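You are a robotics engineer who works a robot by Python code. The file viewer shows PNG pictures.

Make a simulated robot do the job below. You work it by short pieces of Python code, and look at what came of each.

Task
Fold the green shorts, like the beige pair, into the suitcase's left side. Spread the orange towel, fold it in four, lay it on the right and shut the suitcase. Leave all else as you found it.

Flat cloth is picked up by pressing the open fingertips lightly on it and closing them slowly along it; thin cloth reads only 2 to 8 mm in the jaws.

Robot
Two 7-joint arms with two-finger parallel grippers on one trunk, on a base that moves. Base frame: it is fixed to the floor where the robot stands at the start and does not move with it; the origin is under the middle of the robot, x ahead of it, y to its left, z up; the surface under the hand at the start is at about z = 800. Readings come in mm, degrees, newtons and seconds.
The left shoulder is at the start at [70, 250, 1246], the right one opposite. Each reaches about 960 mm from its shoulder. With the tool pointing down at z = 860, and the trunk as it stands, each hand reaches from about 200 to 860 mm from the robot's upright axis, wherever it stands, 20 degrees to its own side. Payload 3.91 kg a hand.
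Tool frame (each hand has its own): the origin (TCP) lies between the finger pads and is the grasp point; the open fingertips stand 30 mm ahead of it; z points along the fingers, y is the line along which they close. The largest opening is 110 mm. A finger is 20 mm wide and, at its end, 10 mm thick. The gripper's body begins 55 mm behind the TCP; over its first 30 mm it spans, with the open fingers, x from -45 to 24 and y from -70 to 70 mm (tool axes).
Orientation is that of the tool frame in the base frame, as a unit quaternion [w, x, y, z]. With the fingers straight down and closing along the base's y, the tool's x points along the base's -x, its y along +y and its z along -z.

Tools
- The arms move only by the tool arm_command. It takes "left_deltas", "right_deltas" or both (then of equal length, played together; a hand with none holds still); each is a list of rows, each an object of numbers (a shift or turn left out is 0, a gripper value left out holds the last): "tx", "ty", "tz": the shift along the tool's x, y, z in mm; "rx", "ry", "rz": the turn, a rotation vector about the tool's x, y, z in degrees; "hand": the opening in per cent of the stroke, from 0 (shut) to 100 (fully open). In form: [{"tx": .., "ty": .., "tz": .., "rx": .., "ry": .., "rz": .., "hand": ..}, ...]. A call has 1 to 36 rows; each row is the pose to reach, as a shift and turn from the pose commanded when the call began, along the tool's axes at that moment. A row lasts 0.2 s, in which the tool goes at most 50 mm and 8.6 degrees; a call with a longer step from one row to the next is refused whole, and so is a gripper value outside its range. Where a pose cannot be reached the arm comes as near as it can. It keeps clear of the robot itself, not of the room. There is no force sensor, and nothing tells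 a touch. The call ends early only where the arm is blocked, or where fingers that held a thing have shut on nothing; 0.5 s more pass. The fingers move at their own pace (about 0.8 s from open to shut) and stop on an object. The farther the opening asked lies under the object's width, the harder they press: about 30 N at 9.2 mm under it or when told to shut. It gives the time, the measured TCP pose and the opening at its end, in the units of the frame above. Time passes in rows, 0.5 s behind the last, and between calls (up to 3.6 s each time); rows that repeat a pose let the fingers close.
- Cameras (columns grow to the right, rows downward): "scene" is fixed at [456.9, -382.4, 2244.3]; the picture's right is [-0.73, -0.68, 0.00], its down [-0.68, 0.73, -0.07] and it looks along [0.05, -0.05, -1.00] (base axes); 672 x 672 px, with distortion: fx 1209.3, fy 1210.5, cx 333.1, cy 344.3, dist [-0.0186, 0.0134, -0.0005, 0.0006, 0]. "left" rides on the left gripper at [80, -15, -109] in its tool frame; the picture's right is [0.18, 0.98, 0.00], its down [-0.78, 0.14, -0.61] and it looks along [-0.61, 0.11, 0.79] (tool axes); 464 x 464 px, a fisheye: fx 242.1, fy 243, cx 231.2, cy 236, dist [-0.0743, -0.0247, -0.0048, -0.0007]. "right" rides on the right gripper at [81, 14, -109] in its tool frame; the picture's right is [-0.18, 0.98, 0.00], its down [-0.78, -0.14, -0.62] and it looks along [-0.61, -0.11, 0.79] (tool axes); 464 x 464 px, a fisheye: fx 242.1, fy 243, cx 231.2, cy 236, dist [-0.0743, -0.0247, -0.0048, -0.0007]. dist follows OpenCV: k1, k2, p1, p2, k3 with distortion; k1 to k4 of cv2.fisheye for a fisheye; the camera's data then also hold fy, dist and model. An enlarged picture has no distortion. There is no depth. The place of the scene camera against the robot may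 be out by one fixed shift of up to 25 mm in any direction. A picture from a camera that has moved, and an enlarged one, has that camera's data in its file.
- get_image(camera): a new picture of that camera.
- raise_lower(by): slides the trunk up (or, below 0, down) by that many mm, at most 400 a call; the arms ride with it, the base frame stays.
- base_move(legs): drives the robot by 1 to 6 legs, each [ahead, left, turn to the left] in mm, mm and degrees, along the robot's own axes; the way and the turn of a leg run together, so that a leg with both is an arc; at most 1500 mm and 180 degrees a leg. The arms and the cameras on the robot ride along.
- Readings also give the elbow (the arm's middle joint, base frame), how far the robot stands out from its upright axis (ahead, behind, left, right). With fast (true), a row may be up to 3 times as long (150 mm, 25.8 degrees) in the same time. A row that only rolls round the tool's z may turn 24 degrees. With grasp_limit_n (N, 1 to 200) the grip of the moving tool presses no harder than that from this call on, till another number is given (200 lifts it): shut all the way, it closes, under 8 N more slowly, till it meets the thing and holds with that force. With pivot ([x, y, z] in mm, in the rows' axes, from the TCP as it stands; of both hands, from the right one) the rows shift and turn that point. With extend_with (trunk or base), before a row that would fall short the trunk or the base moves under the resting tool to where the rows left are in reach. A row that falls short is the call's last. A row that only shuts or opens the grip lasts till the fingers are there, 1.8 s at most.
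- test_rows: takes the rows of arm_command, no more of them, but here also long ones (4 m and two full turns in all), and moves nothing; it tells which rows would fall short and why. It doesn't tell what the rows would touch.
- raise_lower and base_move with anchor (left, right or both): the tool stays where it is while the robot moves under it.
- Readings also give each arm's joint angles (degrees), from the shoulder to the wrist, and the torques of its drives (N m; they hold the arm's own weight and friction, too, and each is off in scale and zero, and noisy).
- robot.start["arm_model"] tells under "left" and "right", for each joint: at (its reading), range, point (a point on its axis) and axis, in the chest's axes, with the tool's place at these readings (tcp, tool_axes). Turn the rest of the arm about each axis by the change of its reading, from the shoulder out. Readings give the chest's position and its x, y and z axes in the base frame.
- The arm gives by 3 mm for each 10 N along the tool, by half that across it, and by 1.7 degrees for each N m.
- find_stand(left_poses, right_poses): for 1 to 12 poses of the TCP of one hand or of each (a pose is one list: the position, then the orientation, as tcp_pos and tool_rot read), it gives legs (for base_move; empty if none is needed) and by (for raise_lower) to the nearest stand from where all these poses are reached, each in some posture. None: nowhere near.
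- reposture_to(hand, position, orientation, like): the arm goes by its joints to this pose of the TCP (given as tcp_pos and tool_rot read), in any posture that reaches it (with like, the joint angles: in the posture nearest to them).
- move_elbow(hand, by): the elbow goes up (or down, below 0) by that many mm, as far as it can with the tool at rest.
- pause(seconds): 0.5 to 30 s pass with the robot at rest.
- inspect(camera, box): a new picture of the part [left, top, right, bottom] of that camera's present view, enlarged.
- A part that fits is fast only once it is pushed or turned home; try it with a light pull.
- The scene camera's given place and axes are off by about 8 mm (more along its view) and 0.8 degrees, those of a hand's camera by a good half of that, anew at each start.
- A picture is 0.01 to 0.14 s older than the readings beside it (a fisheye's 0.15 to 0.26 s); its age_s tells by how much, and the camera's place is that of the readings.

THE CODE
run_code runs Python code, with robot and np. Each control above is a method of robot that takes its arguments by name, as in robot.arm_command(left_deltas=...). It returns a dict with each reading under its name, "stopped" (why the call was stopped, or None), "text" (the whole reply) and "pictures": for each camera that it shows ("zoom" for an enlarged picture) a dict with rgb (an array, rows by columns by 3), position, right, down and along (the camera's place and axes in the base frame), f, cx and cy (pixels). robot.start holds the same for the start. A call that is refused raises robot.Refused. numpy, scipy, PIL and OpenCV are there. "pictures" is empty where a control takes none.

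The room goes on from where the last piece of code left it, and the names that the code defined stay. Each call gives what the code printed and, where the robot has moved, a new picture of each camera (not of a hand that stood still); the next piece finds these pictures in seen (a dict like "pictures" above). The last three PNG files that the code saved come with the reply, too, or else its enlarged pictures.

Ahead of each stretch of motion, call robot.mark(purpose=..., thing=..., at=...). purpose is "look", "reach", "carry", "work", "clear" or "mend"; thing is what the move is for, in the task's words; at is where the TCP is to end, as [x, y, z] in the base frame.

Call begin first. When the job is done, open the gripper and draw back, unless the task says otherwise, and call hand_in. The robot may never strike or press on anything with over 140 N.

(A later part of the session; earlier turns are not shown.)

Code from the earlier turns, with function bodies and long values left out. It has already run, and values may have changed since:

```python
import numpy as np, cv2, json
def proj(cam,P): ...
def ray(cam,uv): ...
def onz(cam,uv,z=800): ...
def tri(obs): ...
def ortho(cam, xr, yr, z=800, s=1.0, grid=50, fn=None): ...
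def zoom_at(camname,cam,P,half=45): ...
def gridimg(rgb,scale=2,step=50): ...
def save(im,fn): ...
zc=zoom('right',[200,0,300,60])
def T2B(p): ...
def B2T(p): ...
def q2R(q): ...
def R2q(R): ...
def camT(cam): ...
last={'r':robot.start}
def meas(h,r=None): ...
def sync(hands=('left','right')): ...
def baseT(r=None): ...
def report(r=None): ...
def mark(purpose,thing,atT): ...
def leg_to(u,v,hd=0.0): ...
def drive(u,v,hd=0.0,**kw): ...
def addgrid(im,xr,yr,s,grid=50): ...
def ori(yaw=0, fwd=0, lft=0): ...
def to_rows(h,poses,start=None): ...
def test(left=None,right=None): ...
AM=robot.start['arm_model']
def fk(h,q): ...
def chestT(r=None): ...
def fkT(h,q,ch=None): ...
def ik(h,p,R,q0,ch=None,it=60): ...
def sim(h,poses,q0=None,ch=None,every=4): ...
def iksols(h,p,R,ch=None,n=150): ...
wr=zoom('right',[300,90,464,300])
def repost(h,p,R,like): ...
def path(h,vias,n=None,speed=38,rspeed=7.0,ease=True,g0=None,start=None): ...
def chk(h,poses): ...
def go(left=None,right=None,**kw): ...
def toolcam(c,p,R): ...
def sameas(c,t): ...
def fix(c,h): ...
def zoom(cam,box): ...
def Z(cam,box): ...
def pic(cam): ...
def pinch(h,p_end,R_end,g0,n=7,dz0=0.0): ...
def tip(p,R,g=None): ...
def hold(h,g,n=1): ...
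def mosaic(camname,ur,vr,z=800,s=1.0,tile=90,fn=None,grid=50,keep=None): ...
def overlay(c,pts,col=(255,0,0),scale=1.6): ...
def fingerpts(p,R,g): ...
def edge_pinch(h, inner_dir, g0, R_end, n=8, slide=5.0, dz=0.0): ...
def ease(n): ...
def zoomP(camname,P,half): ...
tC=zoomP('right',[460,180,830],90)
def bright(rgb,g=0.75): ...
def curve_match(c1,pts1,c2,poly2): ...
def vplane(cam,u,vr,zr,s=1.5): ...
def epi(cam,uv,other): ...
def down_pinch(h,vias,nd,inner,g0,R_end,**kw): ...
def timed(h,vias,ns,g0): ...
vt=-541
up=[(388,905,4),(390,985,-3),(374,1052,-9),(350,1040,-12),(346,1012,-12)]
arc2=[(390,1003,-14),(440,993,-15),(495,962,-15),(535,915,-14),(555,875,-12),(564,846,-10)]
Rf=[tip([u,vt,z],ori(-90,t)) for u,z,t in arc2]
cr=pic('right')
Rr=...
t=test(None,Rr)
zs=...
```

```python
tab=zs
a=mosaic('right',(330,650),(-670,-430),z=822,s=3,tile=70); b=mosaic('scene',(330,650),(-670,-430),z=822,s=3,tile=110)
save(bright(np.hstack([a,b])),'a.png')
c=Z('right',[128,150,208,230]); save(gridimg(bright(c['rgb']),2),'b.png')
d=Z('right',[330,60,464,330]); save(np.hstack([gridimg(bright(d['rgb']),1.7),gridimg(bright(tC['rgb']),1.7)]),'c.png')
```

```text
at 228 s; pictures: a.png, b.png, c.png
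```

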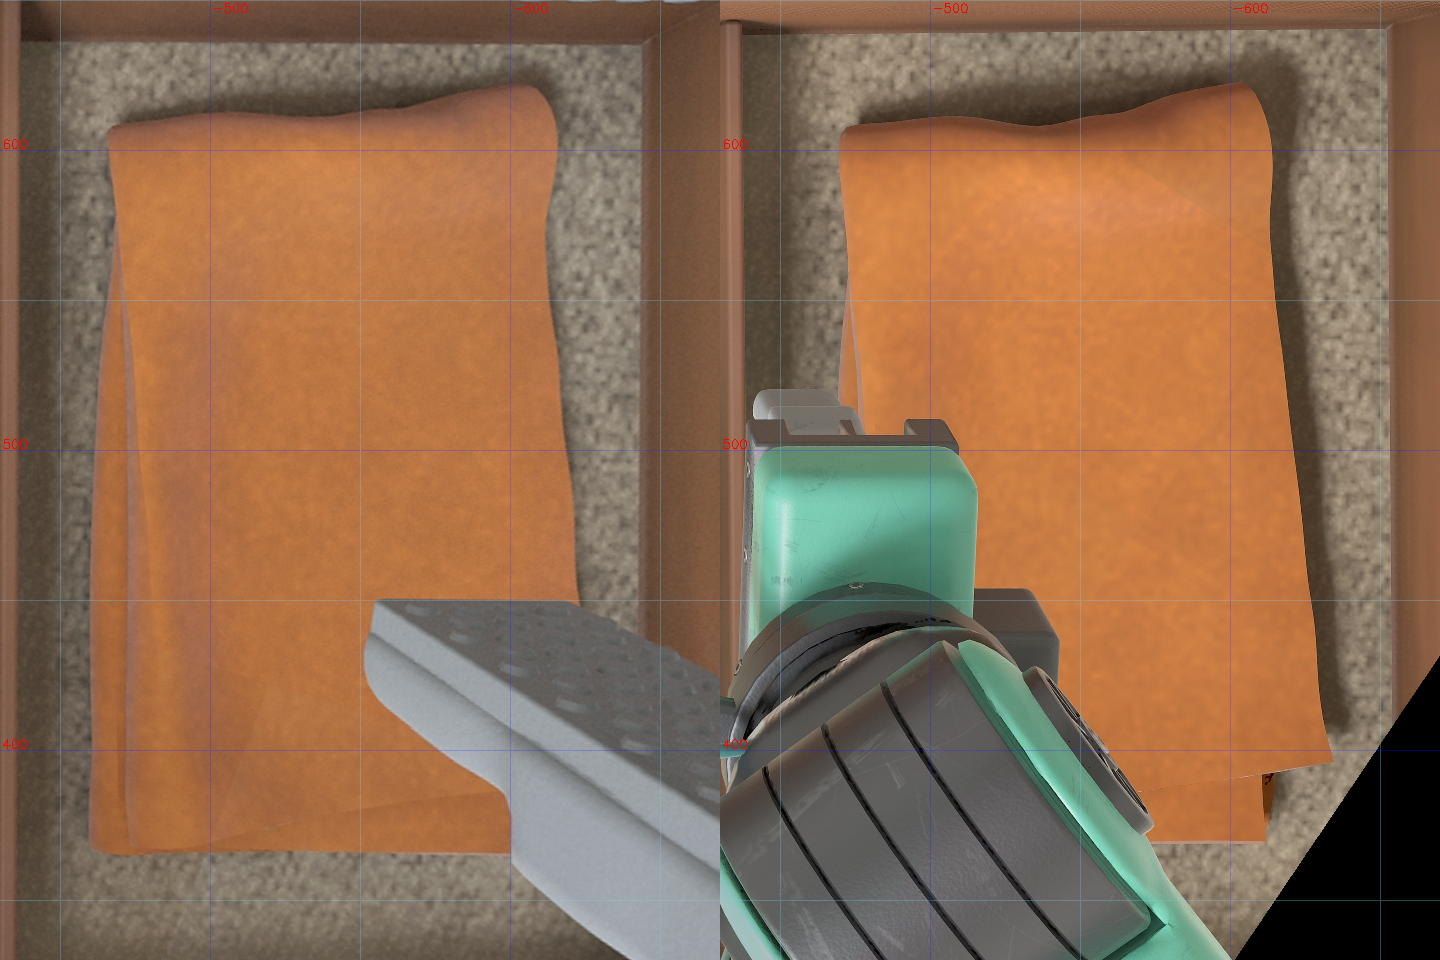

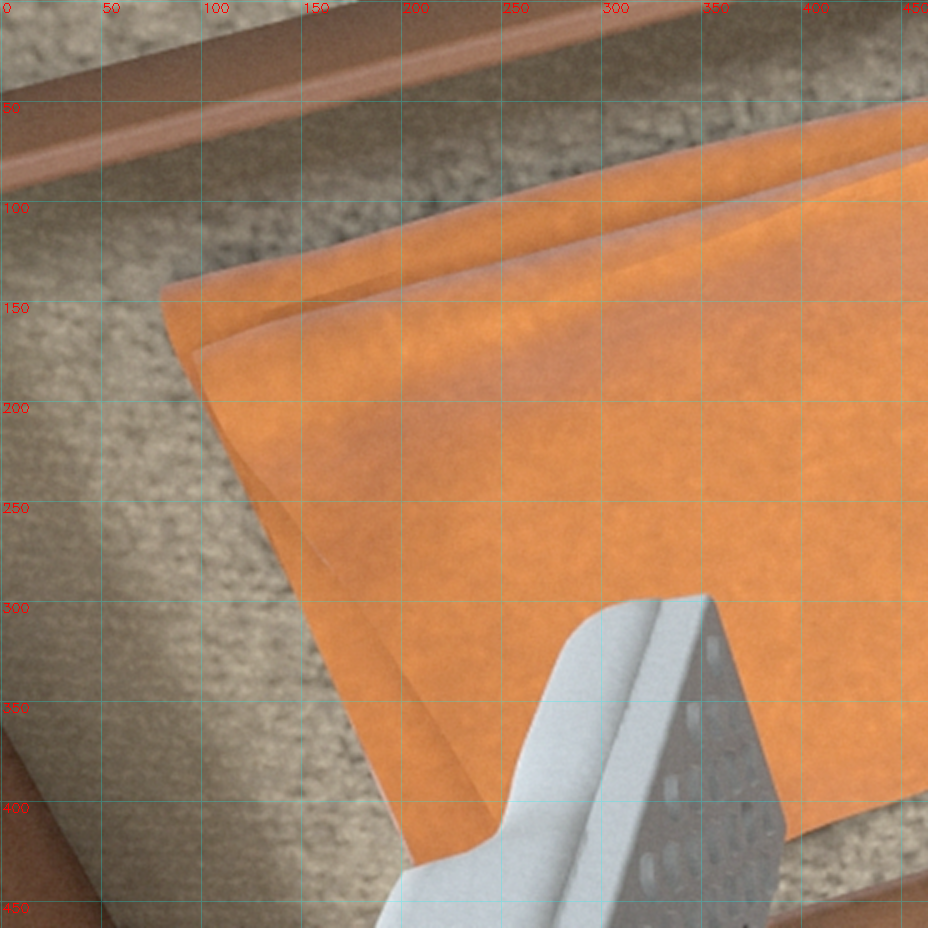

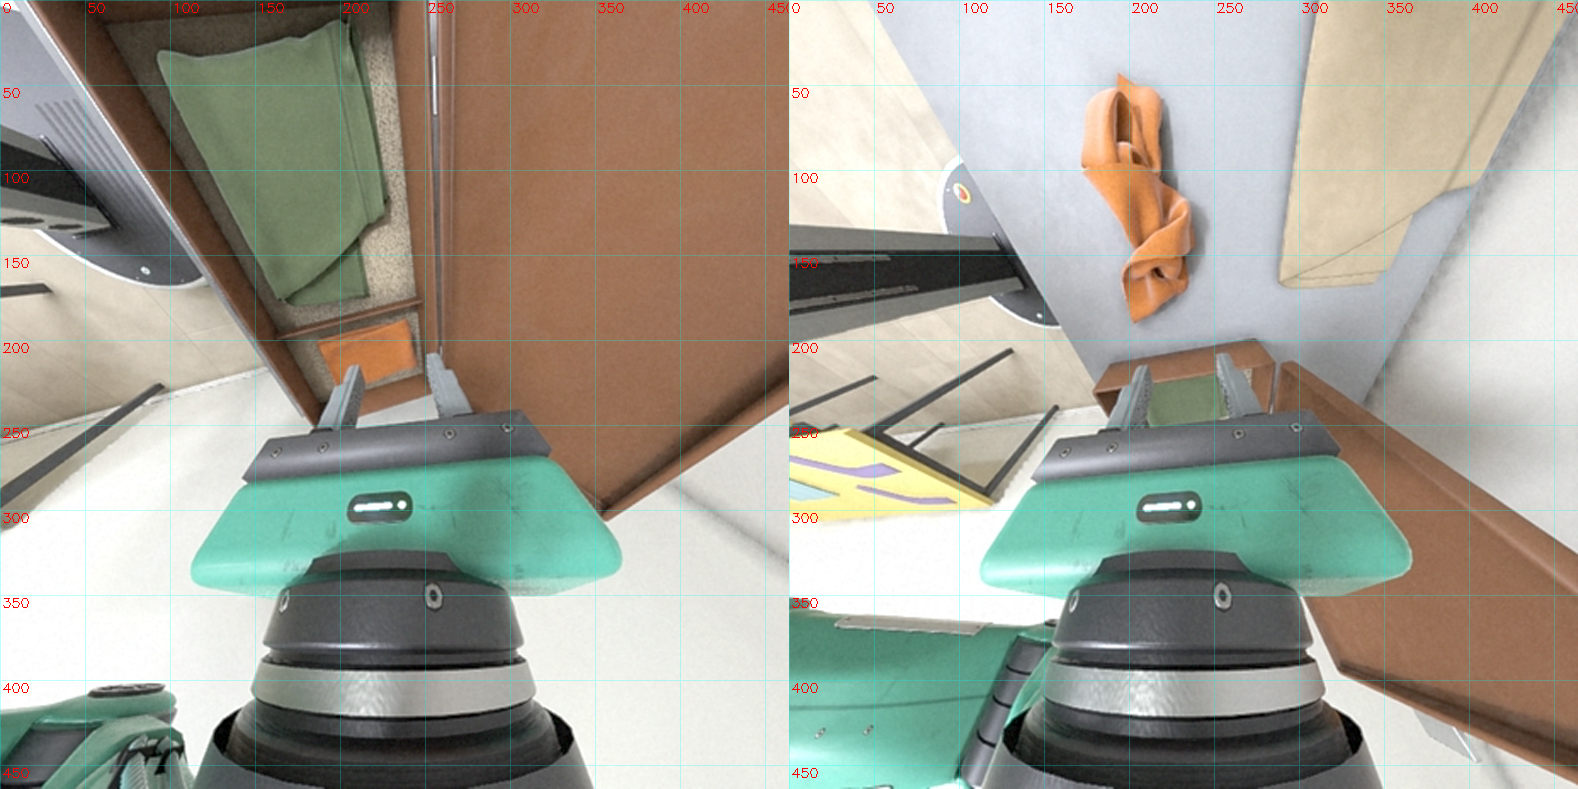

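```python
wrT=camT(fix(wr,'right'))
print('tab left top',tri([(tab,(112,459)),(tC,(405,447))]))
print('tab right top',tri([(tab,(571,166)),(tC,(372,426))]))
print('tab left top (wr)',tri([(tab,(112,459)),(wrT,(12,323))]))
scT=camT(seen['scene'])
print('lid TL',tri([(scT,(1,391)),(camT(fix(zc,'right')),(364,298))]))
print('lid TR',tri([(d,(356,306)),(camT(fix(zc,'right')),(74,289))]),tri([(d,(356,306)),(tC,(324,394))]))
for z in (1300,1310,1320,1330): print(z,[onz(tab,p,z).round(0)[:2] for p in [(112,459),(571,166),(88,428),(546,130)]])
for z in (1280,1290): print(z,[onz(tab,p,z).round(0)[:2] for p in [(130,508),(582,220),(0,655),(672,245),(0,488),(672,52)]])
hz=Z('scene',[100,370,250,480]); save(gridimg(bright(hz['rgb']),1.4),'a.png')
hr=Z('right',[250,20,330,100]); save(gridimg(bright(hr['rgb']),2),'b.png')
save(gridimg(cv2.resize(bright(tC['rgb'])[370:464,310:464],None,fx=3,fy=3),2),'c.png')
```

```text
tab left top (array([ 725.1, -321. , 1303.6]), array([2.4, 2.4]))
tab right top (array([ 723.7, -399.9, 1298.6]), array([0.3, 0.3]))
tab left top (wr) (array([ 712.9, -323.9, 1316.5]), array([7.8, 7.8]))
lid TL (array([ 708.7,  -59. , 1287.8]), array([1.5, 1.5]))
lid TR (array([ 724.3, -666.7, 1281.3]), array([3.2, 3.2])) (array([ 715.7, -660.9, 1280. ]), array([1.1, 1.1]))
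1300 [array([ 724., -322.]), array([ 724., -400.]), array([ 729., -322.]), array([ 730., -399.])]
1310 [array([ 722., -322.]), array([ 722., -398.]), array([ 727., -321.]), array([ 728., -398.])]
1320 [array([ 720., -321.]), array([ 720., -397.]), array([ 725., -320.]), array([ 726., -396.])]
1330 [array([ 718., -320.]), array([ 718., -395.]), array([ 723., -320.]), array([ 724., -395.])]
1280 [array([ 720., -322.]), array([ 720., -400.]), array([ 712., -295.]), array([ 710., -408.]), array([ 733., -308.]), array([ 734., -424.])]
1290 [array([ 718., -321.]), array([ 718., -398.]), array([ 710., -294.]), array([ 708., -407.]), array([ 731., -307.]), array([ 732., -422.])]
at 228 s; pictures: a.png, b.png, c.png
```

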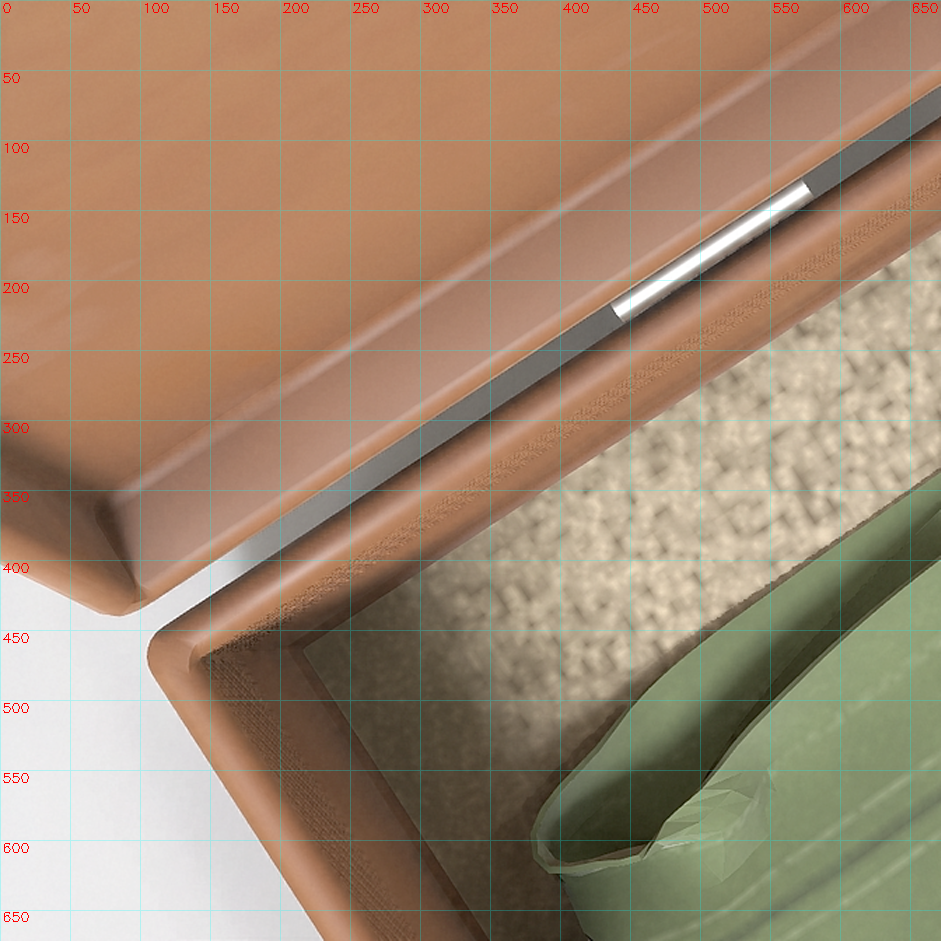

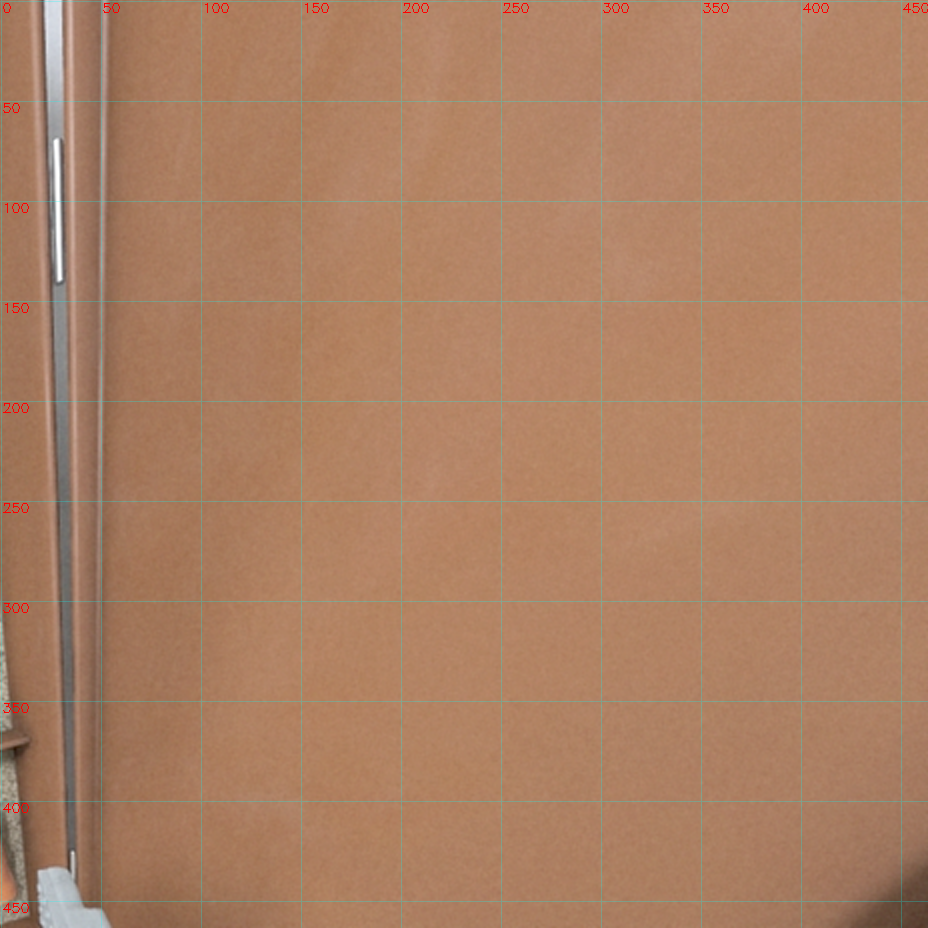

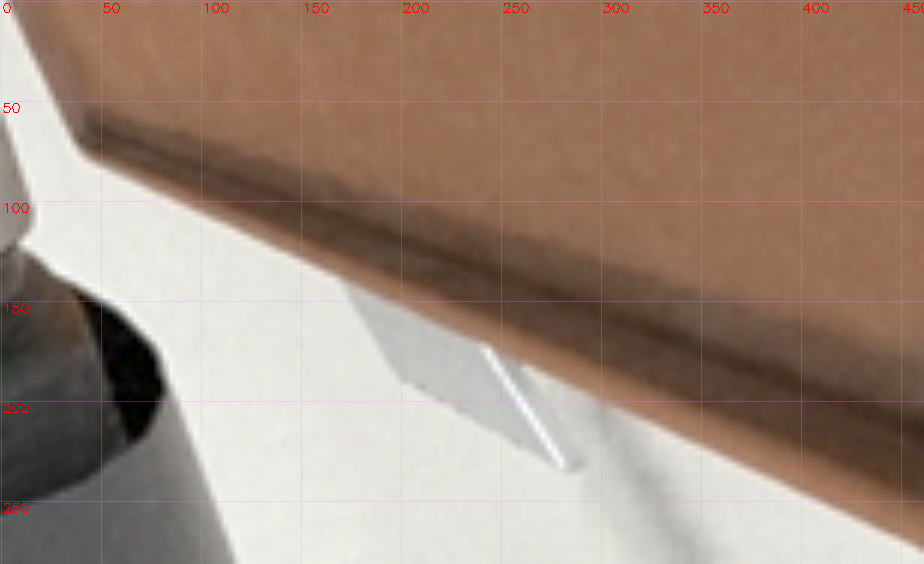

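```python
report()
s=pic('scene'); r=pic('right')
save(s['rgb'],'s.png'); save(r['rgb'],'r.png')
```

```text
t 228.3 stopped: None base [-133.7  -13.9    1. ] chest z 1248.3
  left [ 437.7  334.6 1089.9] z [ 0. -0. -1.] y [-0.24 -0.97  0.  ] w 69.7  d=[ 0.4  0.6 -0.2] da=0.1
     q [104.2, 59.0, -103.6, 103.7, -83.3, 86.6, 28.6] tq [18.57, -3.44, 9.35, -1.45, -0.01, -0.12, -0.08] elbow [ 148.  572. 1299.]
  right [ 481.4 -400.2 1199.6] z [ 0.26 -0.   -0.97] y [ 0.97 -0.    0.26] w 55.2  d=[-0.8 -0.2  0.6] da=0.2
     q [109.2, 63.8, -94.3, 101.1, -88.7, 88.9, -52.0] tq [18.85, -7.41, 7.94, -1.84, -0.07, -0.49, 0.02] elbow [ 132. -611. 1311.]
at 228 s; pictures: s.png, r.png
```

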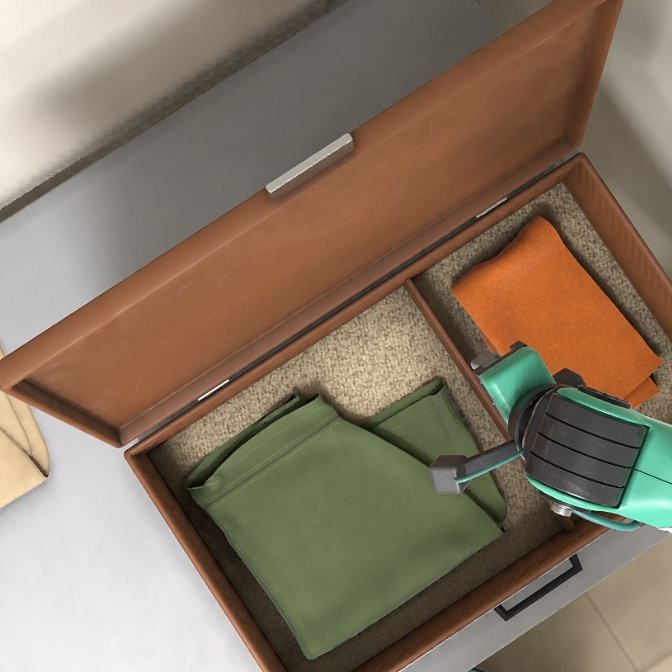

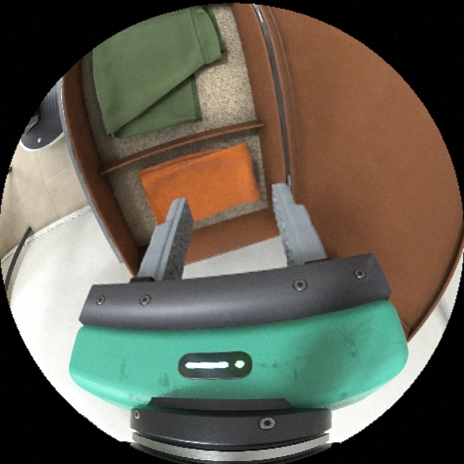

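```python
tz=Z('scene',[250,105,370,225]); save(tz['rgb'],'tz.png')
print(last['r']['text'])
print(tz['position'])
```

```text
time: 228.3
left_tcp_pos: [505.7, 218.8, 1089.9]
left_tool_rot: [0.002, 0.97, -0.243, 0.001]
left_gripper_width: 69.7
left_joint angles: [104.2, 59.0, -103.6, 103.7, -83.3, 86.6, 28.6]
left_joint torques: [18.57, -3.44, 9.35, -1.45, -0.01, -0.12, -0.08]
left_elbow: [282.0, 519.2, 1299.1]
right_tcp_pos: [370.3, -504.8, 1199.6]
right_tool_rot: [0.104, 0.782, 0.61, 0.081]
right_gripper_width: 55.2
right_joint angles: [109.2, 63.8, -94.3, 101.1, -88.7, 88.9, -52.0]
right_joint torques: [18.85, -7.41, 7.94, -1.84, -0.07, -0.49, 0.02]
right_elbow: [-20.1, -625.0, 1311.0]
right joints allow a turn about the tool's z of: [220.0, -120.0]
trunk travel left (down, up): [-684.0, 256.0]
robot x, y, heading: [-133.1, 18.9, -13.0]
stands out: [680.0, 290.0, 660.0, 670.0]
chest position: [-126.2, 15.8, 1248.3]
chest axes: [[0.9736, -0.2283, -0.0037], [0.2283, 0.9736, 0.0002], [0.0036, -0.0011, 1.0]]
[ 535.83905021 -260.50697163 2244.3       ]
at 228 s; pictures: tz.png
```

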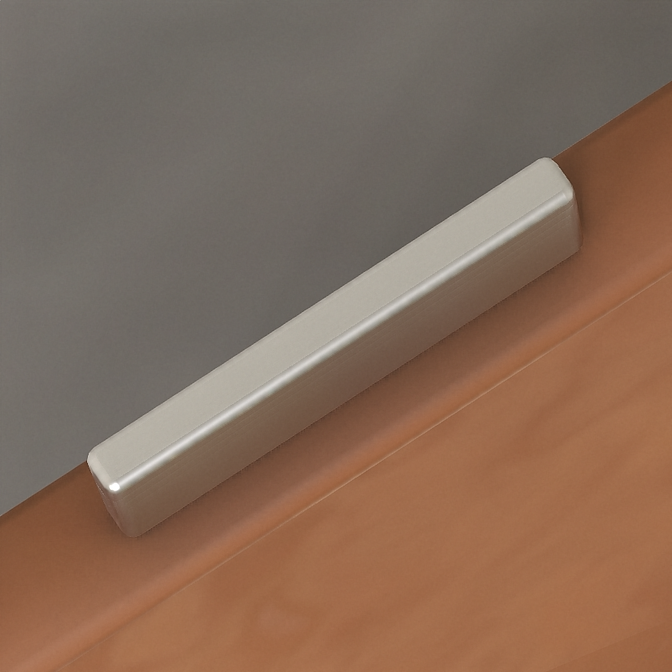

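```python
print(AM['right']['range'])
H=np.array([649.,923.5]); 
def lidpt(th,r,n,v=-360):
    t=np.radians(th); er=np.array([-np.cos(t),np.sin(t)]); en=np.array([np.sin(t),np.cos(t)])
    q=H+r*er+n*en; return np.array([q[0],v,q[1]])
def arcposes(f0,f1,ths,lft=0,yaw=-90):
    out=[]
    for th in ths:
        f=f0+(f1-f0)*(100-th)/100
        out.append(tip(lidpt(th,371,11),ori(yaw,f,lft),None))
    return out
for f0,f1 in [(25,60),(25,75),(25,90),(20,45)]:
    A=arcposes(f0,f1,np.arange(100,-1,-5))
    R_=A[0][1]
    pre=[(np.array([560,-380,1330.]),ori(-90,20),None),(A[0][0]-50*R_[:,2],R_,None)]
    print('----',f0,f1)
    t=test(right=pre+A)
    sim('right',pre+A,every=4)
```

```text
[[-66.0, 170.0], [-23.0, 147.0], [-147.0, 147.0], [2.0, 144.0], [-164.0, 164.0], [-115.0, 115.0], [-172.0, 172.0]]
---- 25 60
right hand would fall short: row 16, 17, 18, 19, 20, 21, 22, 23 (row 16: joint 4 at its end (1 is at the shoulder); short by 13.0 mm and 1.0 degrees; the last pose is in reach with the trunk moved by 50.0 mm; with extend_with the robot looks for a place from which the rows are in reach)
right 3 [ 679. -360. 1319.] [110.  36. -90.  56. -92.  84. -69.] err 0.0 0.0 elbow [ 262. -473. 1367.]
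right 7 [ 547. -360. 1310.] [114.  56. -90.  94. -97.  82. -50.] err 0.0 0.0 elbow [ 168. -579. 1346.]
right 11 [ 426. -360. 1256.] [ 113.   73.  -90.  123. -104.   79.  -37.] err 0.0 0.0 elbow [  75. -636. 1303.]
right 15 [ 329. -360. 1165.] [ 105.   89.  -95.  144. -123.   71.  -27.] err 11.7 1.5 elbow [ -24. -661. 1255.]
right 16 [ 310. -360. 1138.] [ 101.   93.  -98.  144. -131.   67.  -24.] err 44.5 5.5 elbow [ -51. -662. 1247.]
right 17 [ 294. -360. 1109.] [  97.   97. -102.  144. -142.   63.  -21.] err 71.4 8.5 elbow [ -77. -662. 1243.]
right 18 [ 280. -360. 1079.] [  92.   99. -107.  144. -155.   60.  -16.] err 88.1 10.2 elbow [ -95. -660. 1243.]
right 19 [ 269. -360. 1047.] [ 124.  106. -146.  144. -164.   60.  -21.] err 88.1 10.2 elbow [-127. -650. 1179.]
right 20 [ 261. -360. 1015.] [ 118.  104. -147.  144. -164.   57.  -10.] err 70.8 16.0 elbow [-118. -654. 1196.]
right 21 [ 255. -360.  983.] [ 102.   95. -147.  144. -164.   61.    8.] err 99.9 34.3 elbow [ -73. -661. 1228.]
right 22 [ 252. -360.  950.] [  88.   89. -144.  144. -164.   70.   17.] err 147.8 47.3 elbow [ -33. -661. 1233.]
---- 25 75
right hand would fall short: row 15, 16, 17, 18, 19, 20, 21, 22, 23 (row 15: joint 4 at its end (1 is at the shoulder); short by 9.0 mm and 1.0 degrees; another posture of the arm reaches the last pose; with extend_with the robot looks for a place from which the rows are in reach)
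right 3 [ 678. -360. 1319.] [110.  36. -90.  57. -93.  83. -68.] err 0.0 0.0 elbow [ 260. -476. 1366.]
right 7 [ 545. -360. 1309.] [113.  58. -90.  97. -99.  80. -49.] err 0.0 0.0 elbow [ 160. -585. 1341.]
right 11 [ 423. -360. 1254.] [ 112.   75.  -90.  127. -111.   75.  -34.] err 0.0 0.0 elbow [  60. -642. 1294.]
right 14 [ 347. -360. 1188.] [ 105.   88.  -95.  144. -129.   68.  -25.] err 7.6 0.9 elbow [ -21. -661. 1256.]
right 15 [ 326. -360. 1161.] [ 101.   93.  -98.  144. -139.   64.  -21.] err 45.7 5.5 elbow [ -51. -662. 1247.]
right 16 [ 307. -360. 1134.] [  97.   97. -102.  144. -151.   61.  -16.] err 77.7 9.1 elbow [ -82. -661. 1242.]
right 17 [ 291. -360. 1104.] [ 111.  102. -125.  144. -164.   58.  -15.] err 96.8 11.1 elbow [-112. -657. 1214.]
right 18 [ 277. -360. 1073.] [ 133.  117. -147.  144. -164.   56.  -27.] err 99.2 12.0 elbow [-165. -625. 1120.]
right 19 [ 266. -360. 1042.] [ 143.  147. -147.  144. -162.   53.  -64.] err 122.9 14.0 elbow [-238. -492.  976.]
right 20 [ 257. -360. 1009.] [ 140.  147. -147.  144. -164.   44.  -65.] err 117.6 11.4 elbow [-253. -492.  987.]
right 21 [ 252. -360.  976.] [ 139.  147. -147.  144. -164.   36.  -70.] err 132.0 12.9 elbow [-256. -492.  989.]
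right 22 [ 249. -360.  942.] [ 140.  147. -147.  144. -164.   28.  -78.] err 166.6 20.2 elbow [-255. -492.  988.]
---- 25 90
right hand would fall short: row 15, 16, 17, 18, 19, 20, 21, 22, 23 (row 15: joint 4 at its end (1 is at the shoulder); short by 32.0 mm and 3.0 degrees; another posture of the arm reaches the last pose; with extend_with the robot looks for a place from which the rows are in reach)
right 3 [ 678. -360. 1319.] [110.  37. -90.  58. -93.  82. -68.] err 0.0 0.0 elbow [ 259. -479. 1365.]
right 7 [ 544. -360. 1307.] [ 113.   59.  -90.  100. -103.   77.  -47.] err 0.0 0.0 elbow [ 153. -592. 1336.]
right 11 [ 421. -360. 1251.] [ 110.   78.  -91.  131. -119.   70.  -31.] err 0.0 0.0 elbow [  46. -647. 1285.]
right 14 [ 345. -360. 1184.] [ 101.   92.  -97.  144. -145.   62.  -18.] err 35.5 4.2 elbow [ -42. -662. 1249.]
right 15 [ 324. -360. 1157.] [  97.   96. -101.  144. -159.   59.  -12.] err 71.1 8.2 elbow [ -74. -662. 1243.]
right 16 [ 305. -360. 1129.] [ 139.  109. -147.  144. -164.   59.  -22.] err 90.2 11.0 elbow [-120. -644. 1148.]
right 17 [ 289. -360. 1099.] [ 147.  137. -147.  144. -164.   54.  -51.] err 123.1 13.9 elbow [-194. -544. 1000.]
right 18 [ 275. -360. 1067.] [ 145.  147. -147.  144. -164.   45.  -63.] err 115.4 11.6 elbow [-230. -492.  970.]
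right 19 [ 264. -360. 1035.] [ 143.  147. -147.  144. -164.   35.  -68.] err 110.9 9.9 elbow [-241. -492.  978.]
right 20 [ 256. -360. 1002.] [ 141.  147. -147.  144. -164.   26.  -76.] err 132.1 16.6 elbow [-246. -492.  981.]
right 21 [ 250. -360.  968.] [ 141.  147. -147.  144. -164.   16.  -86.] err 171.3 28.0 elbow [-250. -492.  984.]
right 22 [ 248. -360.  934.] [ 140.  147. -147.  142. -164.    5.  -95.] err 211.3 38.3 elbow [-253. -492.  987.]
---- 20 45
right hand would fall short: row 18, 19, 20, 21, 22, 23 (row 18: joint 4 at its end (1 is at the shoulder); short by 34.0 mm and 1.0 degrees; the last pose is in reach with the trunk moved by 50.0 mm; with extend_with the robot looks for a place from which the rows are in reach)
right 3 [ 681. -360. 1320.] [111.  31. -92.  48. -89.  89. -73.] err 0.0 0.0 elbow [ 274. -448. 1375.]
right 7 [ 550. -360. 1312.] [115.  53. -91.  88. -91.  88. -54.] err 0.0 0.0 elbow [ 183. -564. 1358.]
right 11 [ 430. -360. 1259.] [115.  69. -91. 117. -95.  85. -41.] err 0.0 0.0 elbow [  95. -626. 1317.]
right 15 [ 334. -360. 1170.] [ 109.   84.  -94.  140. -108.   78.  -32.] err 0.0 0.0 elbow [   6. -657. 1268.]
right 17 [ 299. -360. 1114.] [ 102.   91.  -99.  144. -121.   72.  -27.] err 26.2 3.4 elbow [ -36. -662. 1250.]
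right 18 [ 285. -360. 1084.] [  97.   93. -102.  144. -130.   68.  -25.] err 47.5 5.9 elbow [ -55. -662. 1245.]
right 19 [ 274. -360. 1053.] [  92.   95. -106.  144. -141.   64.  -21.] err 60.2 7.2 elbow [ -67. -662. 1244.]
right 20 [ 265. -360. 1021.] [  87.   95. -111.  144. -153.   61.  -16.] err 61.2 7.1 elbow [ -67. -662. 1244.]
right 21 [ 260. -360.  988.] [  85.   93. -118.  144. -164.   59.   -9.] err 48.8 5.7 elbow [ -57. -662. 1241.]
right 22 [ 257. -360.  956.] [  81.   90. -122.  144. -164.   58.   -1.] err 40.2 12.9 elbow [ -37. -662. 1236.]
at 228 s; pictures: scene
```

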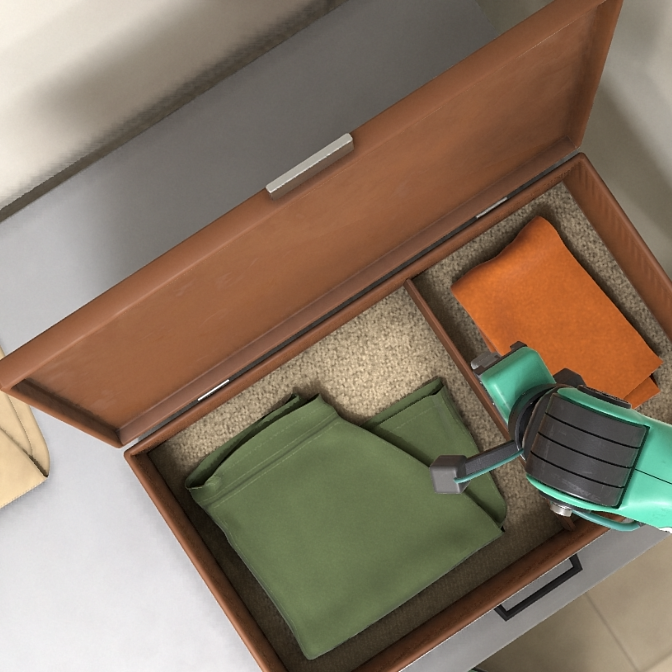

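```python
def fprof(th,f0,f1):
    return float(np.interp(th,[0,30,60,100],[f1,0.55*f1+0.45*f0+4,0.2*f1+0.8*f0+4,f0]))
def arcp(f0,f1,ths,dz=0,yaw=-90,lft=0,v=-360):
    out=[]
    for th in ths:
        f=f0+(f1-f0)*(100-th)/100
        p,R,g=tip(lidpt(th,368,11,v),ori(yaw,f,lft),None); out.append((p-[0,0,dz],R,g))
    return out
for dz in (100,150,200,250):
  for f0,f1,lft in [(15,45,0),(15,55,0),(15,55,-15),(15,65,-15)]:
    A=arcp(f0,f1,np.arange(100,-3,-6),dz,lft=lft)
    R_=A[0][1]
    pre=[(np.array([560,-380,1350.-dz]),ori(-90,15),None),(A[0][0]-40*R_[:,2],R_,None)]
    print('----',dz,f0,f1,lft)
    t=test(right=pre+A)
    sim('right',pre+A,every=10) if 'every row' in t['text'] else None
```

```text
---- 100 15 45 0
right hand would fall short: row 16, 17 (row 16: joint 4 at its end (1 is at the shoulder); short by 30.0 mm and 1.0 degrees; another posture of the arm reaches the last pose; with extend_with the robot looks for a place from which the rows are in reach)
---- 100 15 55 0
right hand would fall short: row 15, 16, 17, 18, 19 (row 15: joint 4 at its end (1 is at the shoulder); short by 31.0 mm and 2.0 degrees; another posture of the arm reaches the last pose; with extend_with the robot looks for a place from which the rows are in reach)
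---- 100 15 55 -15
right hand would fall short: row 14, 15, 16, 17, 18, 19, 20 (row 14: joint 4 at its end (1 is at the shoulder); short by 11.0 mm and 1.0 degrees; another posture of the arm reaches the last pose; with extend_with the robot looks for a place from which the rows are in reach)
---- 100 15 65 -15
right hand would fall short: row 14, 15, 16, 17, 18, 19, 20 (row 14: joint 4 at its end (1 is at the shoulder); short by 34.0 mm and 3.0 degrees; another posture of the arm reaches the last pose; with extend_with the robot looks for a place from which the rows are in reach)
---- 150 15 45 0
every row is in reach
right 9 [ 449. -360. 1118.] [ 101.   69.  -97.  118. -106.   73.  -38.] err 0.0 0.0 elbow [ 105. -627. 1277.]
right 16 [ 279. -360.  908.] [ -11.   77.  -27.  140. -164.   59.  -17.] err 10.1 3.6 elbow [ -52. -650. 1152.]
right 19 [ 259. -360.  793.] [ -32.   13.   10.  126. -164.   50.  -89.] err 0.1 0.0 elbow [-246. -357.  909.]
---- 150 15 55 0
right hand would fall short: row 16 (row 16: joint 4, 5 at its end (1 is at the shoulder); short by 33.0 mm and 2.0 degrees; another posture of the arm reaches the last pose; with extend_with the robot looks for a place from which the rows are in reach)
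---- 150 15 55 -15
right hand would fall short: row 16, 17, 18, 19, 20 (row 16: joint 3, 4, 5 at its end (1 is at the shoulder); short by 41.0 mm and 3.0 degrees; another posture of the arm reaches the last pose; with extend_with the robot looks for a place from which the rows are in reach)
---- 150 15 65 -15
right hand would fall short: row 14, 15, 16, 17, 18, 19, 20 (row 14: joint 4, 5 at its end (1 is at the shoulder); short by 7.0 mm and 1.0 degrees; another posture of the arm reaches the last pose; with extend_with the robot looks for a place from which the rows are in reach)
---- 200 15 45 0
every row is in reach
right 9 [ 449. -360. 1068.] [  96.   70.  -99.  118. -112.   69.  -36.] err 0.0 0.0 elbow [ 106. -627. 1263.]
right 15 [ 293. -360.  895.] [  21.   80.  -61.  136. -164.   57.  -12.] err 6.5 2.3 elbow [ -12. -652. 1174.]
right 19 [ 259. -360.  743.] [ -32.   11.    9.  119. -164.   43.  -93.] err 0.0 0.0 elbow [-245. -343.  905.]
---- 200 15 55 0
every row is in reach
right 9 [ 448. -360. 1067.] [  95.   71.  -99.  121. -117.   66.  -33.] err 0.0 0.0 elbow [  97. -631. 1260.]
right 14 [ 308. -360.  928.] [  -3.   77.  -31.  138. -164.   59.  -18.] err 7.8 2.8 elbow [ -40. -649. 1148.]
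right 19 [ 256. -360.  739.] [ -35.   12.    8.  116. -164.   26.  -92.] err 0.0 0.0 elbow [-264. -348.  917.]
---- 200 15 55 -15
right hand would fall short: row 15, 16, 17, 18, 19, 20 (row 15: joint 3, 5 at its end (1 is at the shoulder); short by 28.0 mm and 2.0 degrees; another posture of the arm reaches the last pose; with extend_with the robot looks for a place from which the rows are in reach)
---- 200 15 65 -15
right hand would fall short: row 14, 15, 16, 17, 18, 19, 20 (row 14: joint 5 at its end (1 is at the shoulder); short by 29.0 mm and 2.0 degrees; another posture of the arm reaches the last pose; with extend_with the robot looks for a place from which the rows are in reach)
---- 250 15 45 0
every row is in reach
right 9 [ 449. -360. 1018.] [  91.   69. -101.  118. -118.   64.  -33.] err 0.0 0.0 elbow [ 111. -626. 1248.]
right 19 [ 259. -360.  693.] [ -30.   10.    8.  111. -164.   36.  -95.] err 0.0 0.0 elbow [-239. -337.  900.]
---- 250 15 55 0
every row is in reach
right 9 [ 448. -360. 1017.] [  90.   70. -102.  120. -123.   61.  -30.] err 0.0 0.0 elbow [ 102. -629. 1246.]
right 13 [ 330. -360.  911.] [  43.   79.  -79.  134. -164.   56.  -10.] err 3.2 1.2 elbow [  15. -650. 1184.]
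right 19 [ 256. -360.  689.] [ -33.   12.    6.  107. -163.   19.  -94.] err 0.0 0.0 elbow [-253. -348.  911.]
---- 250 15 55 -15
right hand would fall short: row 14, 15, 16, 17, 18, 19, 20 (row 14: joint 5 at its end (1 is at the shoulder); short by 18.0 mm and 1.0 degrees; another posture of the arm reaches the last pose; with extend_with the robot looks for a place from which the rows are in reach)
---- 250 15 65 -15
right hand would fall short: row 13, 14, 15, 16, 17, 18, 19, 20 (row 13: joint 3, 5 at its end (1 is at the shoulder); short by 10.0 mm and 1.0 degrees; another posture of the arm reaches the last pose; with extend_with the robot looks for a place from which the rows are in reach)
at 228 s; pictures: scene
```

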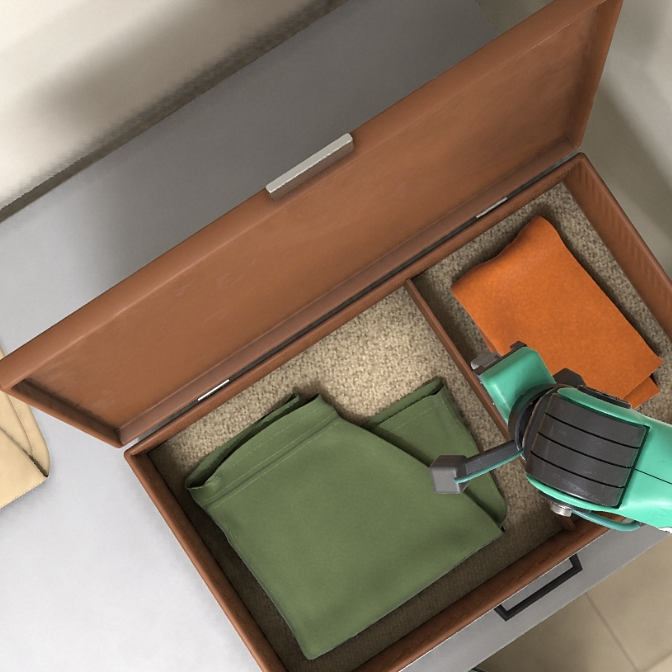

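```python
def arcp2(f0,f1,ths,du,dz,lft=0,yaw=-90):
    out=[]
    for th in ths:
        f=f0+(f1-f0)*(80-th)/80
        p,R,g=tip(lidpt(th,368,11),ori(yaw,f,lft),None); out.append((p-[du,0,dz],R,g))
    return out
for du,dz,f0,f1,lft in [(-130,100,20,50,0),(-130,100,20,60,0),(-130,50,20,60,0),(-130,100,20,60,15),(-130,100,20,70,15),(0,150,20,50,20),(0,200,20,55,25),(0,100,20,45,25),(-200,100,20,70,0)]:
    A=arcp2(f0,f1,np.arange(80,-3,-5),du,dz,lft)
    pre=[(np.array([560,-380,1300.-dz]),ori(-90,15),None)]
    print('----',du,dz,f0,f1,lft)
    t=test(right=pre+A)
    sim('right',pre+A,every=6) if 'every row' in t['text'] else None
```

```text
---- -130 100 20 50 0
right hand would fall short: row 18 (row 18: joint 5 at its end (1 is at the shoulder); short by 30.0 mm and 2.0 degrees; another posture of the arm reaches the last pose; with extend_with the robot looks for a place from which the rows are in reach)
---- -130 100 20 60 0
every row is in reach
right 5 [ 590. -360. 1174.] [ 102.   54.  -95.   91. -101.   72.  -50.] err 0.0 0.0 elbow [ 192. -571. 1302.]
right 11 [ 445. -360. 1038.] [  89.   74. -102.  126. -140.   57.  -20.] err 0.0 0.0 elbow [  77. -639. 1243.]
right 17 [ 385. -360.  850.] [ -15.   11.   10.  119. -164.   45.  -93.] err 0.0 0.0 elbow [-141. -340.  865.]
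---- -130 50 20 60 0
every row is in reach
right 5 [ 590. -360. 1224.] [106.  53. -93.  89. -98.  76. -52.] err 0.0 0.0 elbow [ 194. -566. 1320.]
right 11 [ 445. -360. 1088.] [  94.   75. -100.  127. -132.   61.  -25.] err 0.0 0.0 elbow [  71. -641. 1256.]
right 17 [ 385. -360.  900.] [ -13.   13.   10.  125. -164.   53.  -90.] err 0.1 0.0 elbow [-127. -354.  866.]
---- -130 100 20 60 15
every row is in reach
right 5 [ 590. -367. 1173.] [ 97.  58. -89.  89. -89.  64. -58.] err 0.0 0.0 elbow [ 173. -588. 1279.]
right 11 [ 445. -367. 1037.] [  82.   80.  -96.  122. -129.   39.  -29.] err 0.0 0.0 elbow [  38. -651. 1236.]
right 17 [ 385. -366.  849.] [ -17.   48.  -10.  116. -164.   26.  -48.] err 0.0 0.0 elbow [-113. -557.  984.]
---- -130 100 20 70 15
every row is in reach
right 5 [ 589. -367. 1172.] [ 97.  59. -89.  91. -91.  62. -57.] err 0.0 0.0 elbow [ 167. -593. 1277.]
right 11 [ 443. -367. 1035.] [  78.   81.  -95.  124. -143.   36.  -19.] err 0.0 0.0 elbow [  29. -652. 1231.]
right 17 [ 383. -366.  844.] [ -21.   36.   -3.  113. -164.   16.  -60.] err 0.0 0.0 elbow [-149. -500.  941.]
---- 0 150 20 50 20
right hand would fall short: row 15, 16, 17, 18 (row 15: joint 3, 5 at its end (1 is at the shoulder); short by 27.0 mm and 2.0 degrees; another posture of the arm reaches the last pose; with extend_with the robot looks for a place from which the rows are in reach)
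---- 0 200 20 55 25
right hand would fall short: row 13, 14, 15, 16, 17, 18 (row 13: joint 5 at its end (1 is at the shoulder); short by 20.0 mm and 1.0 degrees; another posture of the arm reaches the last pose; with extend_with the robot looks for a place from which the rows are in reach)
---- 0 100 20 45 25
right hand would fall short: row 17, 18 (row 17: joint 3, 5 at its end (1 is at the shoulder); short by 24.0 mm and 1.0 degrees; another posture of the arm reaches the last pose; with extend_with the robot looks for a place from which the rows are in reach)
---- -200 100 20 70 0
right hand would fall short: row 2, 14, 15, 16, 17, 18 (row 2: the arm is stretched; short by 27.0 mm and 1.0 degrees; another posture of the arm reaches the last pose; with extend_with the robot looks for a place from which the rows are in reach)
at 228 s; pictures: scene
```

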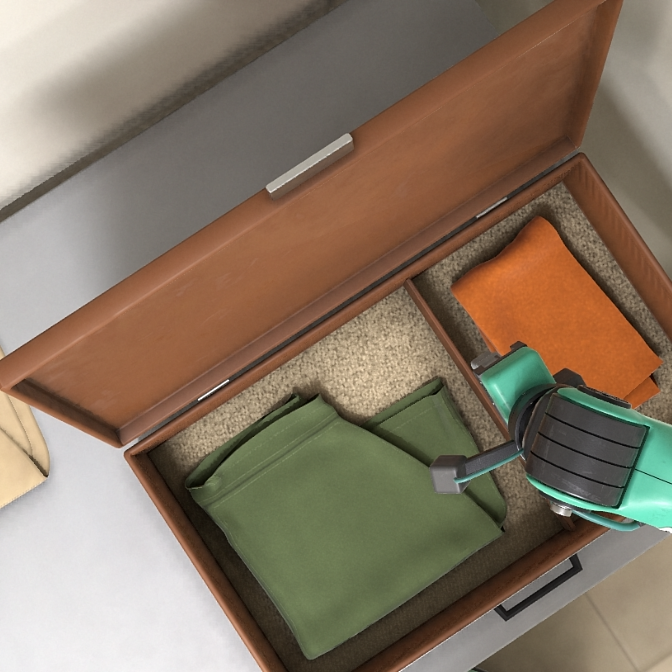

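```python
RW=365.; RTAB=385.; NT=(7.,15.); NL=(-1.,25.)
def cage(th,f,g,v=-360,rI_end=None,share=0.5):
    """pose that straddles the lid edge; returns pose, tips in lid frame, play"""
    rho=np.radians(f-(90-th)); z=np.array([-np.cos(rho),np.sin(rho)]); y=np.array([np.sin(rho),np.cos(rho)])
    rI_end=rI_end or RW+7.5
    # radial place of the I tip
    rO=RW-13; rI=min(rO-g*np.sin(rho),rI_end) 
    rO=rI+g*np.sin(rho)
    # n of I tip at which it touches; n of O tip at which it touches
    t=np.tan(rho)
    cI=[NT[0]+(RTAB-rI)*t, NT[0]+(max(RW,rI)-rI)*t]
    if rI<RW: cI+= [NL[0]+(RW-rI)*t, NL[0]+(max(RW-9,rI)-rI)*t]
    nI=min(cI)
    nO=max(NT[1]+(RTAB-rO)*t, NL[1]+(RW-rO)*t, NL[1])
    play=g*np.cos(rho)-(nO-nI)
    nIt=nI-share*play
    c=np.array([rI,nIt])+y*g/2
    return tip(lidpt(th,c[0],c[1],v),ori(-90,f),g),(rI,nIt,rO,nIt+g*np.cos(rho)),play
for dz in (100,150,200,250):
  for f1,g1 in [(30,105),(35,88),(40,74)]:
    ths=np.arange(100,-3,-6.)
    A=[cage(th,np.interp(th,[0,100],[f1,15]),np.interp(th,[0,40,100],[g1,55,55]))[0] for th in ths]
    A=[(p-[0,0,dz],R,None) for p,R,g in A]; R_=A[0][1]
    pre=[(np.array([560,-380,1350.-dz]),ori(-90,15),None),(A[0][0]-50*R_[:,2],R_,None)]
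    print('----',dz,f1)
    t=test(right=pre+A)
    q=last['r']['right_joint angles']; Q=[]
    for p,R,g in pre+A:
        q,ep,er=ik('right',p,R,q); Q.append(q)
    Q=np.array(Q); print(Q.min(0).round(),Q.max(0).round(),'end',Q[-1].round(),'maxstep',np.abs(np.diff(Q[2:],axis=0)).max().round())
```

```text
---- 100 30
every row is in reach
[  67.   25. -111.   36. -159.   53.  -79.] [111.  82. -93. 137. -87.  91.  -6.] end [  67.   75. -111.  128. -159.   53.   -6.] maxstep 18.0
---- 100 35
every row is in reach
[   5.   25. -112.   36. -164.   55.  -79.] [111.  84. -46. 140. -87.  91.  -5.] end [   5.   72.  -46.  130. -164.   57.  -20.] maxstep 66.0
---- 100 40
every row is in reach
[ -26.   25. -111.   36. -164.   56.  -79.] [111.  85.   2. 142. -87.  91.  -6.] end [ -26.   32.    2.  131. -164.   63.  -68.] maxstep 98.0
---- 150 30
every row is in reach
[  46.   27. -111.   39. -164.   51.  -77.] [106.  80. -94. 134. -88.  87.  -6.] end [  46.   72.  -94.  122. -164.   51.   -8.] maxstep 19.0
---- 150 35
every row is in reach
[ -21.   27. -111.   39. -164.   54.  -77.] [106.  81.  -8. 137. -88.  87.  -5.] end [ -21.   40.   -8.  124. -164.   61.  -59.] maxstep 70.0
---- 150 40
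every row is in reach
[ -26.   12. -110.   39. -164.   56.  -91.] [106.  83.  10. 138. -88.  87.  -6.] end [ -25.   12.   10.  125. -164.   61.  -91.] maxstep 88.0
---- 200 30
every row is in reach
[  -0.   28. -110.   41. -164.   51.  -76.] [102.  77. -42. 131. -89.  82.  -6.] end [  -0.   60.  -42.  115. -164.   53.  -31.] maxstep 44.0
---- 200 35
right hand would fall short: row 20 (row 20: joint 5 at its end (1 is at the shoulder); short by 33.0 mm and 1.0 degrees; another posture of the arm reaches the last pose; with extend_with the robot looks for a place from which the rows are in reach)
[ -22.   16. -110.   41. -164.   54.  -86.] [102.  79.   5. 133. -89.  82.  -6.] end [ -22.   16.    5.  117. -164.   60.  -86.] maxstep 60.0
---- 200 40
right hand would fall short: row 19 (row 19: joint 5 at its end (1 is at the shoulder); short by 25.0 mm and 1.0 degrees; another posture of the arm reaches the last pose; with extend_with the robot looks for a place from which the rows are in reach)
[ -25.    7. -109.   41. -164.   54.  -98.] [102.  80.  12. 135. -89.  82.  -7.] end [ -25.    7.   12.  117. -164.   54.  -98.] maxstep 66.0
---- 250 30
right hand would fall short: row 20 (row 20: joint 5 at its end (1 is at the shoulder); short by 23.0 mm and 0.0 degrees; another posture of the arm reaches the last pose; with extend_with the robot looks for a place from which the rows are in reach)
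[ -16.   28. -110.   40. -164.   51.  -76.] [ 98.  75. -15. 127. -90.  78.  -6.] end [ -16.   36.  -15.  108. -164.   54.  -62.] maxstep 50.0
---- 250 35
right hand would fall short: row 19, 20 (row 19: joint 5 at its end (1 is at the shoulder); short by 34.0 mm and 1.0 degrees; another posture of the arm reaches the last pose; with extend_with the robot looks for a place from which the rows are in reach)
[ -22.    3. -109.   40. -164.   53. -102.] [ 98.  76.  13. 129. -90.  78.  -7.] end [ -20.    3.   13.  109. -164.   56. -102.] maxstep 54.0
---- 250 40
right hand would fall short: row 18, 19, 20 (row 18: joint 5 at its end (1 is at the shoulder); short by 33.0 mm and 1.0 degrees; another posture of the arm reaches the last pose; with extend_with the robot looks for a place from which the rows are in reach)
[ -24.    5. -109.   40. -164.   47. -101.] [ 98.  77.  12. 130. -90.  78.  -8.] end [ -24.    5.   11.  110. -164.   47. -101.] maxstep 65.0
at 228 s; pictures: scene
```

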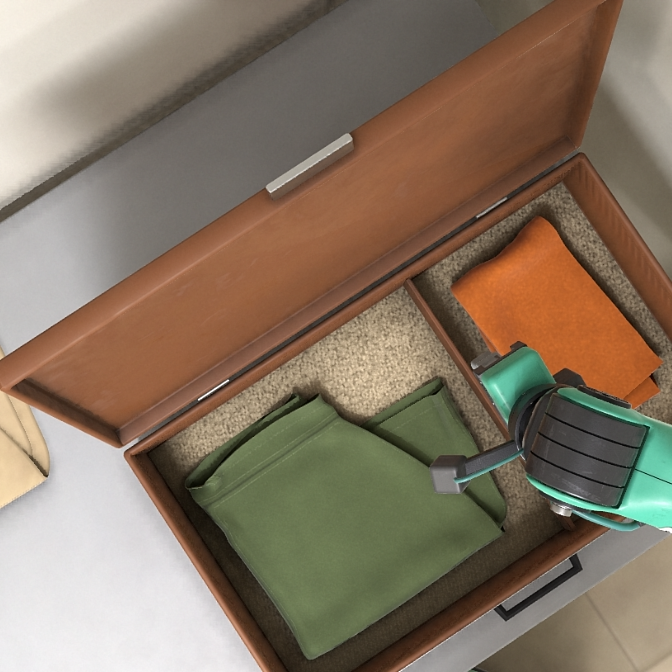

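```python
for dz in (-30,0,40):
  for f0,fm,f1,g1 in [(25,28,30,105),(25,30,35,88),(25,30,40,74)]:
    ths=np.arange(100,-3,-6.)
    A=[cage(th,np.interp(th,[0,20,100],[f1,fm,f0]),np.interp(th,[0,40,100],[g1,55,62]))[0] for th in ths]
    A=[(p-[0,0,dz],R,None) for p,R,g in A]; R_=A[0][1]
    pre=[(np.array([560,-380,1350.-dz]),ori(-90,20),None),(A[0][0]-55*R_[:,2],R_,None)]
    print('----',dz,f1)
    t=test(right=pre+A)
    q=last['r']['right_joint angles']; Q=[]
    for p,R,g in pre+A:
        q,ep,er=ik('right',p,R,q); Q.append(q)
    Q=np.array(Q); print(Q.min(0).round(),Q.max(0).round(),'end',Q[-1].round(),'maxstep',np.abs(np.diff(Q[2:],axis=0)).max().round())
```

```text
---- -30 30
every row is in reach
[  85.   25. -108.   36. -138.   62.  -79.] [121.  86. -89. 142. -85.  98. -20.] end [  85.   83. -108.  139. -138.   62.  -20.] maxstep 16.0
---- -30 35
right hand would fall short: row 18, 19 (row 18: joint 4 at its end (1 is at the shoulder); short by 36.0 mm and 2.0 degrees; another posture of the arm reaches the last pose; with extend_with the robot looks for a place from which the rows are in reach)
[  83.   25. -110.   36. -147.   60.  -79.] [121.  88. -89. 144. -85.  98. -16.] end [  83.   86. -110.  142. -147.   60.  -16.] maxstep 17.0
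---- -30 40
right hand would fall short: row 17, 18, 19, 20 (row 17: joint 4 at its end (1 is at the shoulder); short by 10.0 mm and 1.0 degrees; the last pose is in reach with the trunk moved by 50.0 mm; with extend_with the robot looks for a place from which the rows are in reach)
[  80.   25. -111.   36. -158.   59.  -79.] [121.  90. -89. 144. -85.  98. -10.] end [  80.   88. -111.  144. -158.   59.  -10.] maxstep 17.0
---- 0 30
every row is in reach
[  80.   28. -109.   40. -143.   60.  -77.] [118.  85. -90. 141. -86.  95. -17.] end [  80.   82. -109.  137. -143.   60.  -17.] maxstep 15.0
---- 0 35
every row is in reach
[  78.   28. -111.   40. -153.   58.  -77.] [118.  87. -90. 144. -86.  95. -12.] end [  78.   84. -111.  140. -153.   58.  -12.] maxstep 15.0
---- 0 40
right hand would fall short: row 17, 18, 19, 20 (row 17: joint 4 at its end (1 is at the shoulder); short by 10.0 mm and 1.0 degrees; another posture of the arm reaches the last pose; with extend_with the robot looks for a place from which the rows are in reach)
[  73.   28. -110.   40. -164.   57.  -77.] [118.  89. -90. 144. -86.  95.  -6.] end [  73.   85. -110.  142. -164.   57.   -6.] maxstep 15.0
---- 40 30
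every row is in reach
[  75.   30. -111.   45. -150.   57.  -74.] [115.  84. -91. 140. -87.  92. -13.] end [  75.   79. -111.  134. -150.   57.  -13.] maxstep 14.0
---- 40 35
every row is in reach
[  72.   30. -112.   45. -161.   56.  -74.] [115.  86. -91. 142. -87.  92.  -7.] end [  72.   81. -112.  136. -161.   56.   -7.] maxstep 14.0
---- 40 40
every row is in reach
[  -9.   30. -111.   45. -164.   57.  -74.] [115.  87. -29. 143. -87.  92.  -8.] end [  -9.   76.  -29.  138. -164.   59.  -19.] maxstep 84.0
at 228 s; pictures: scene
```

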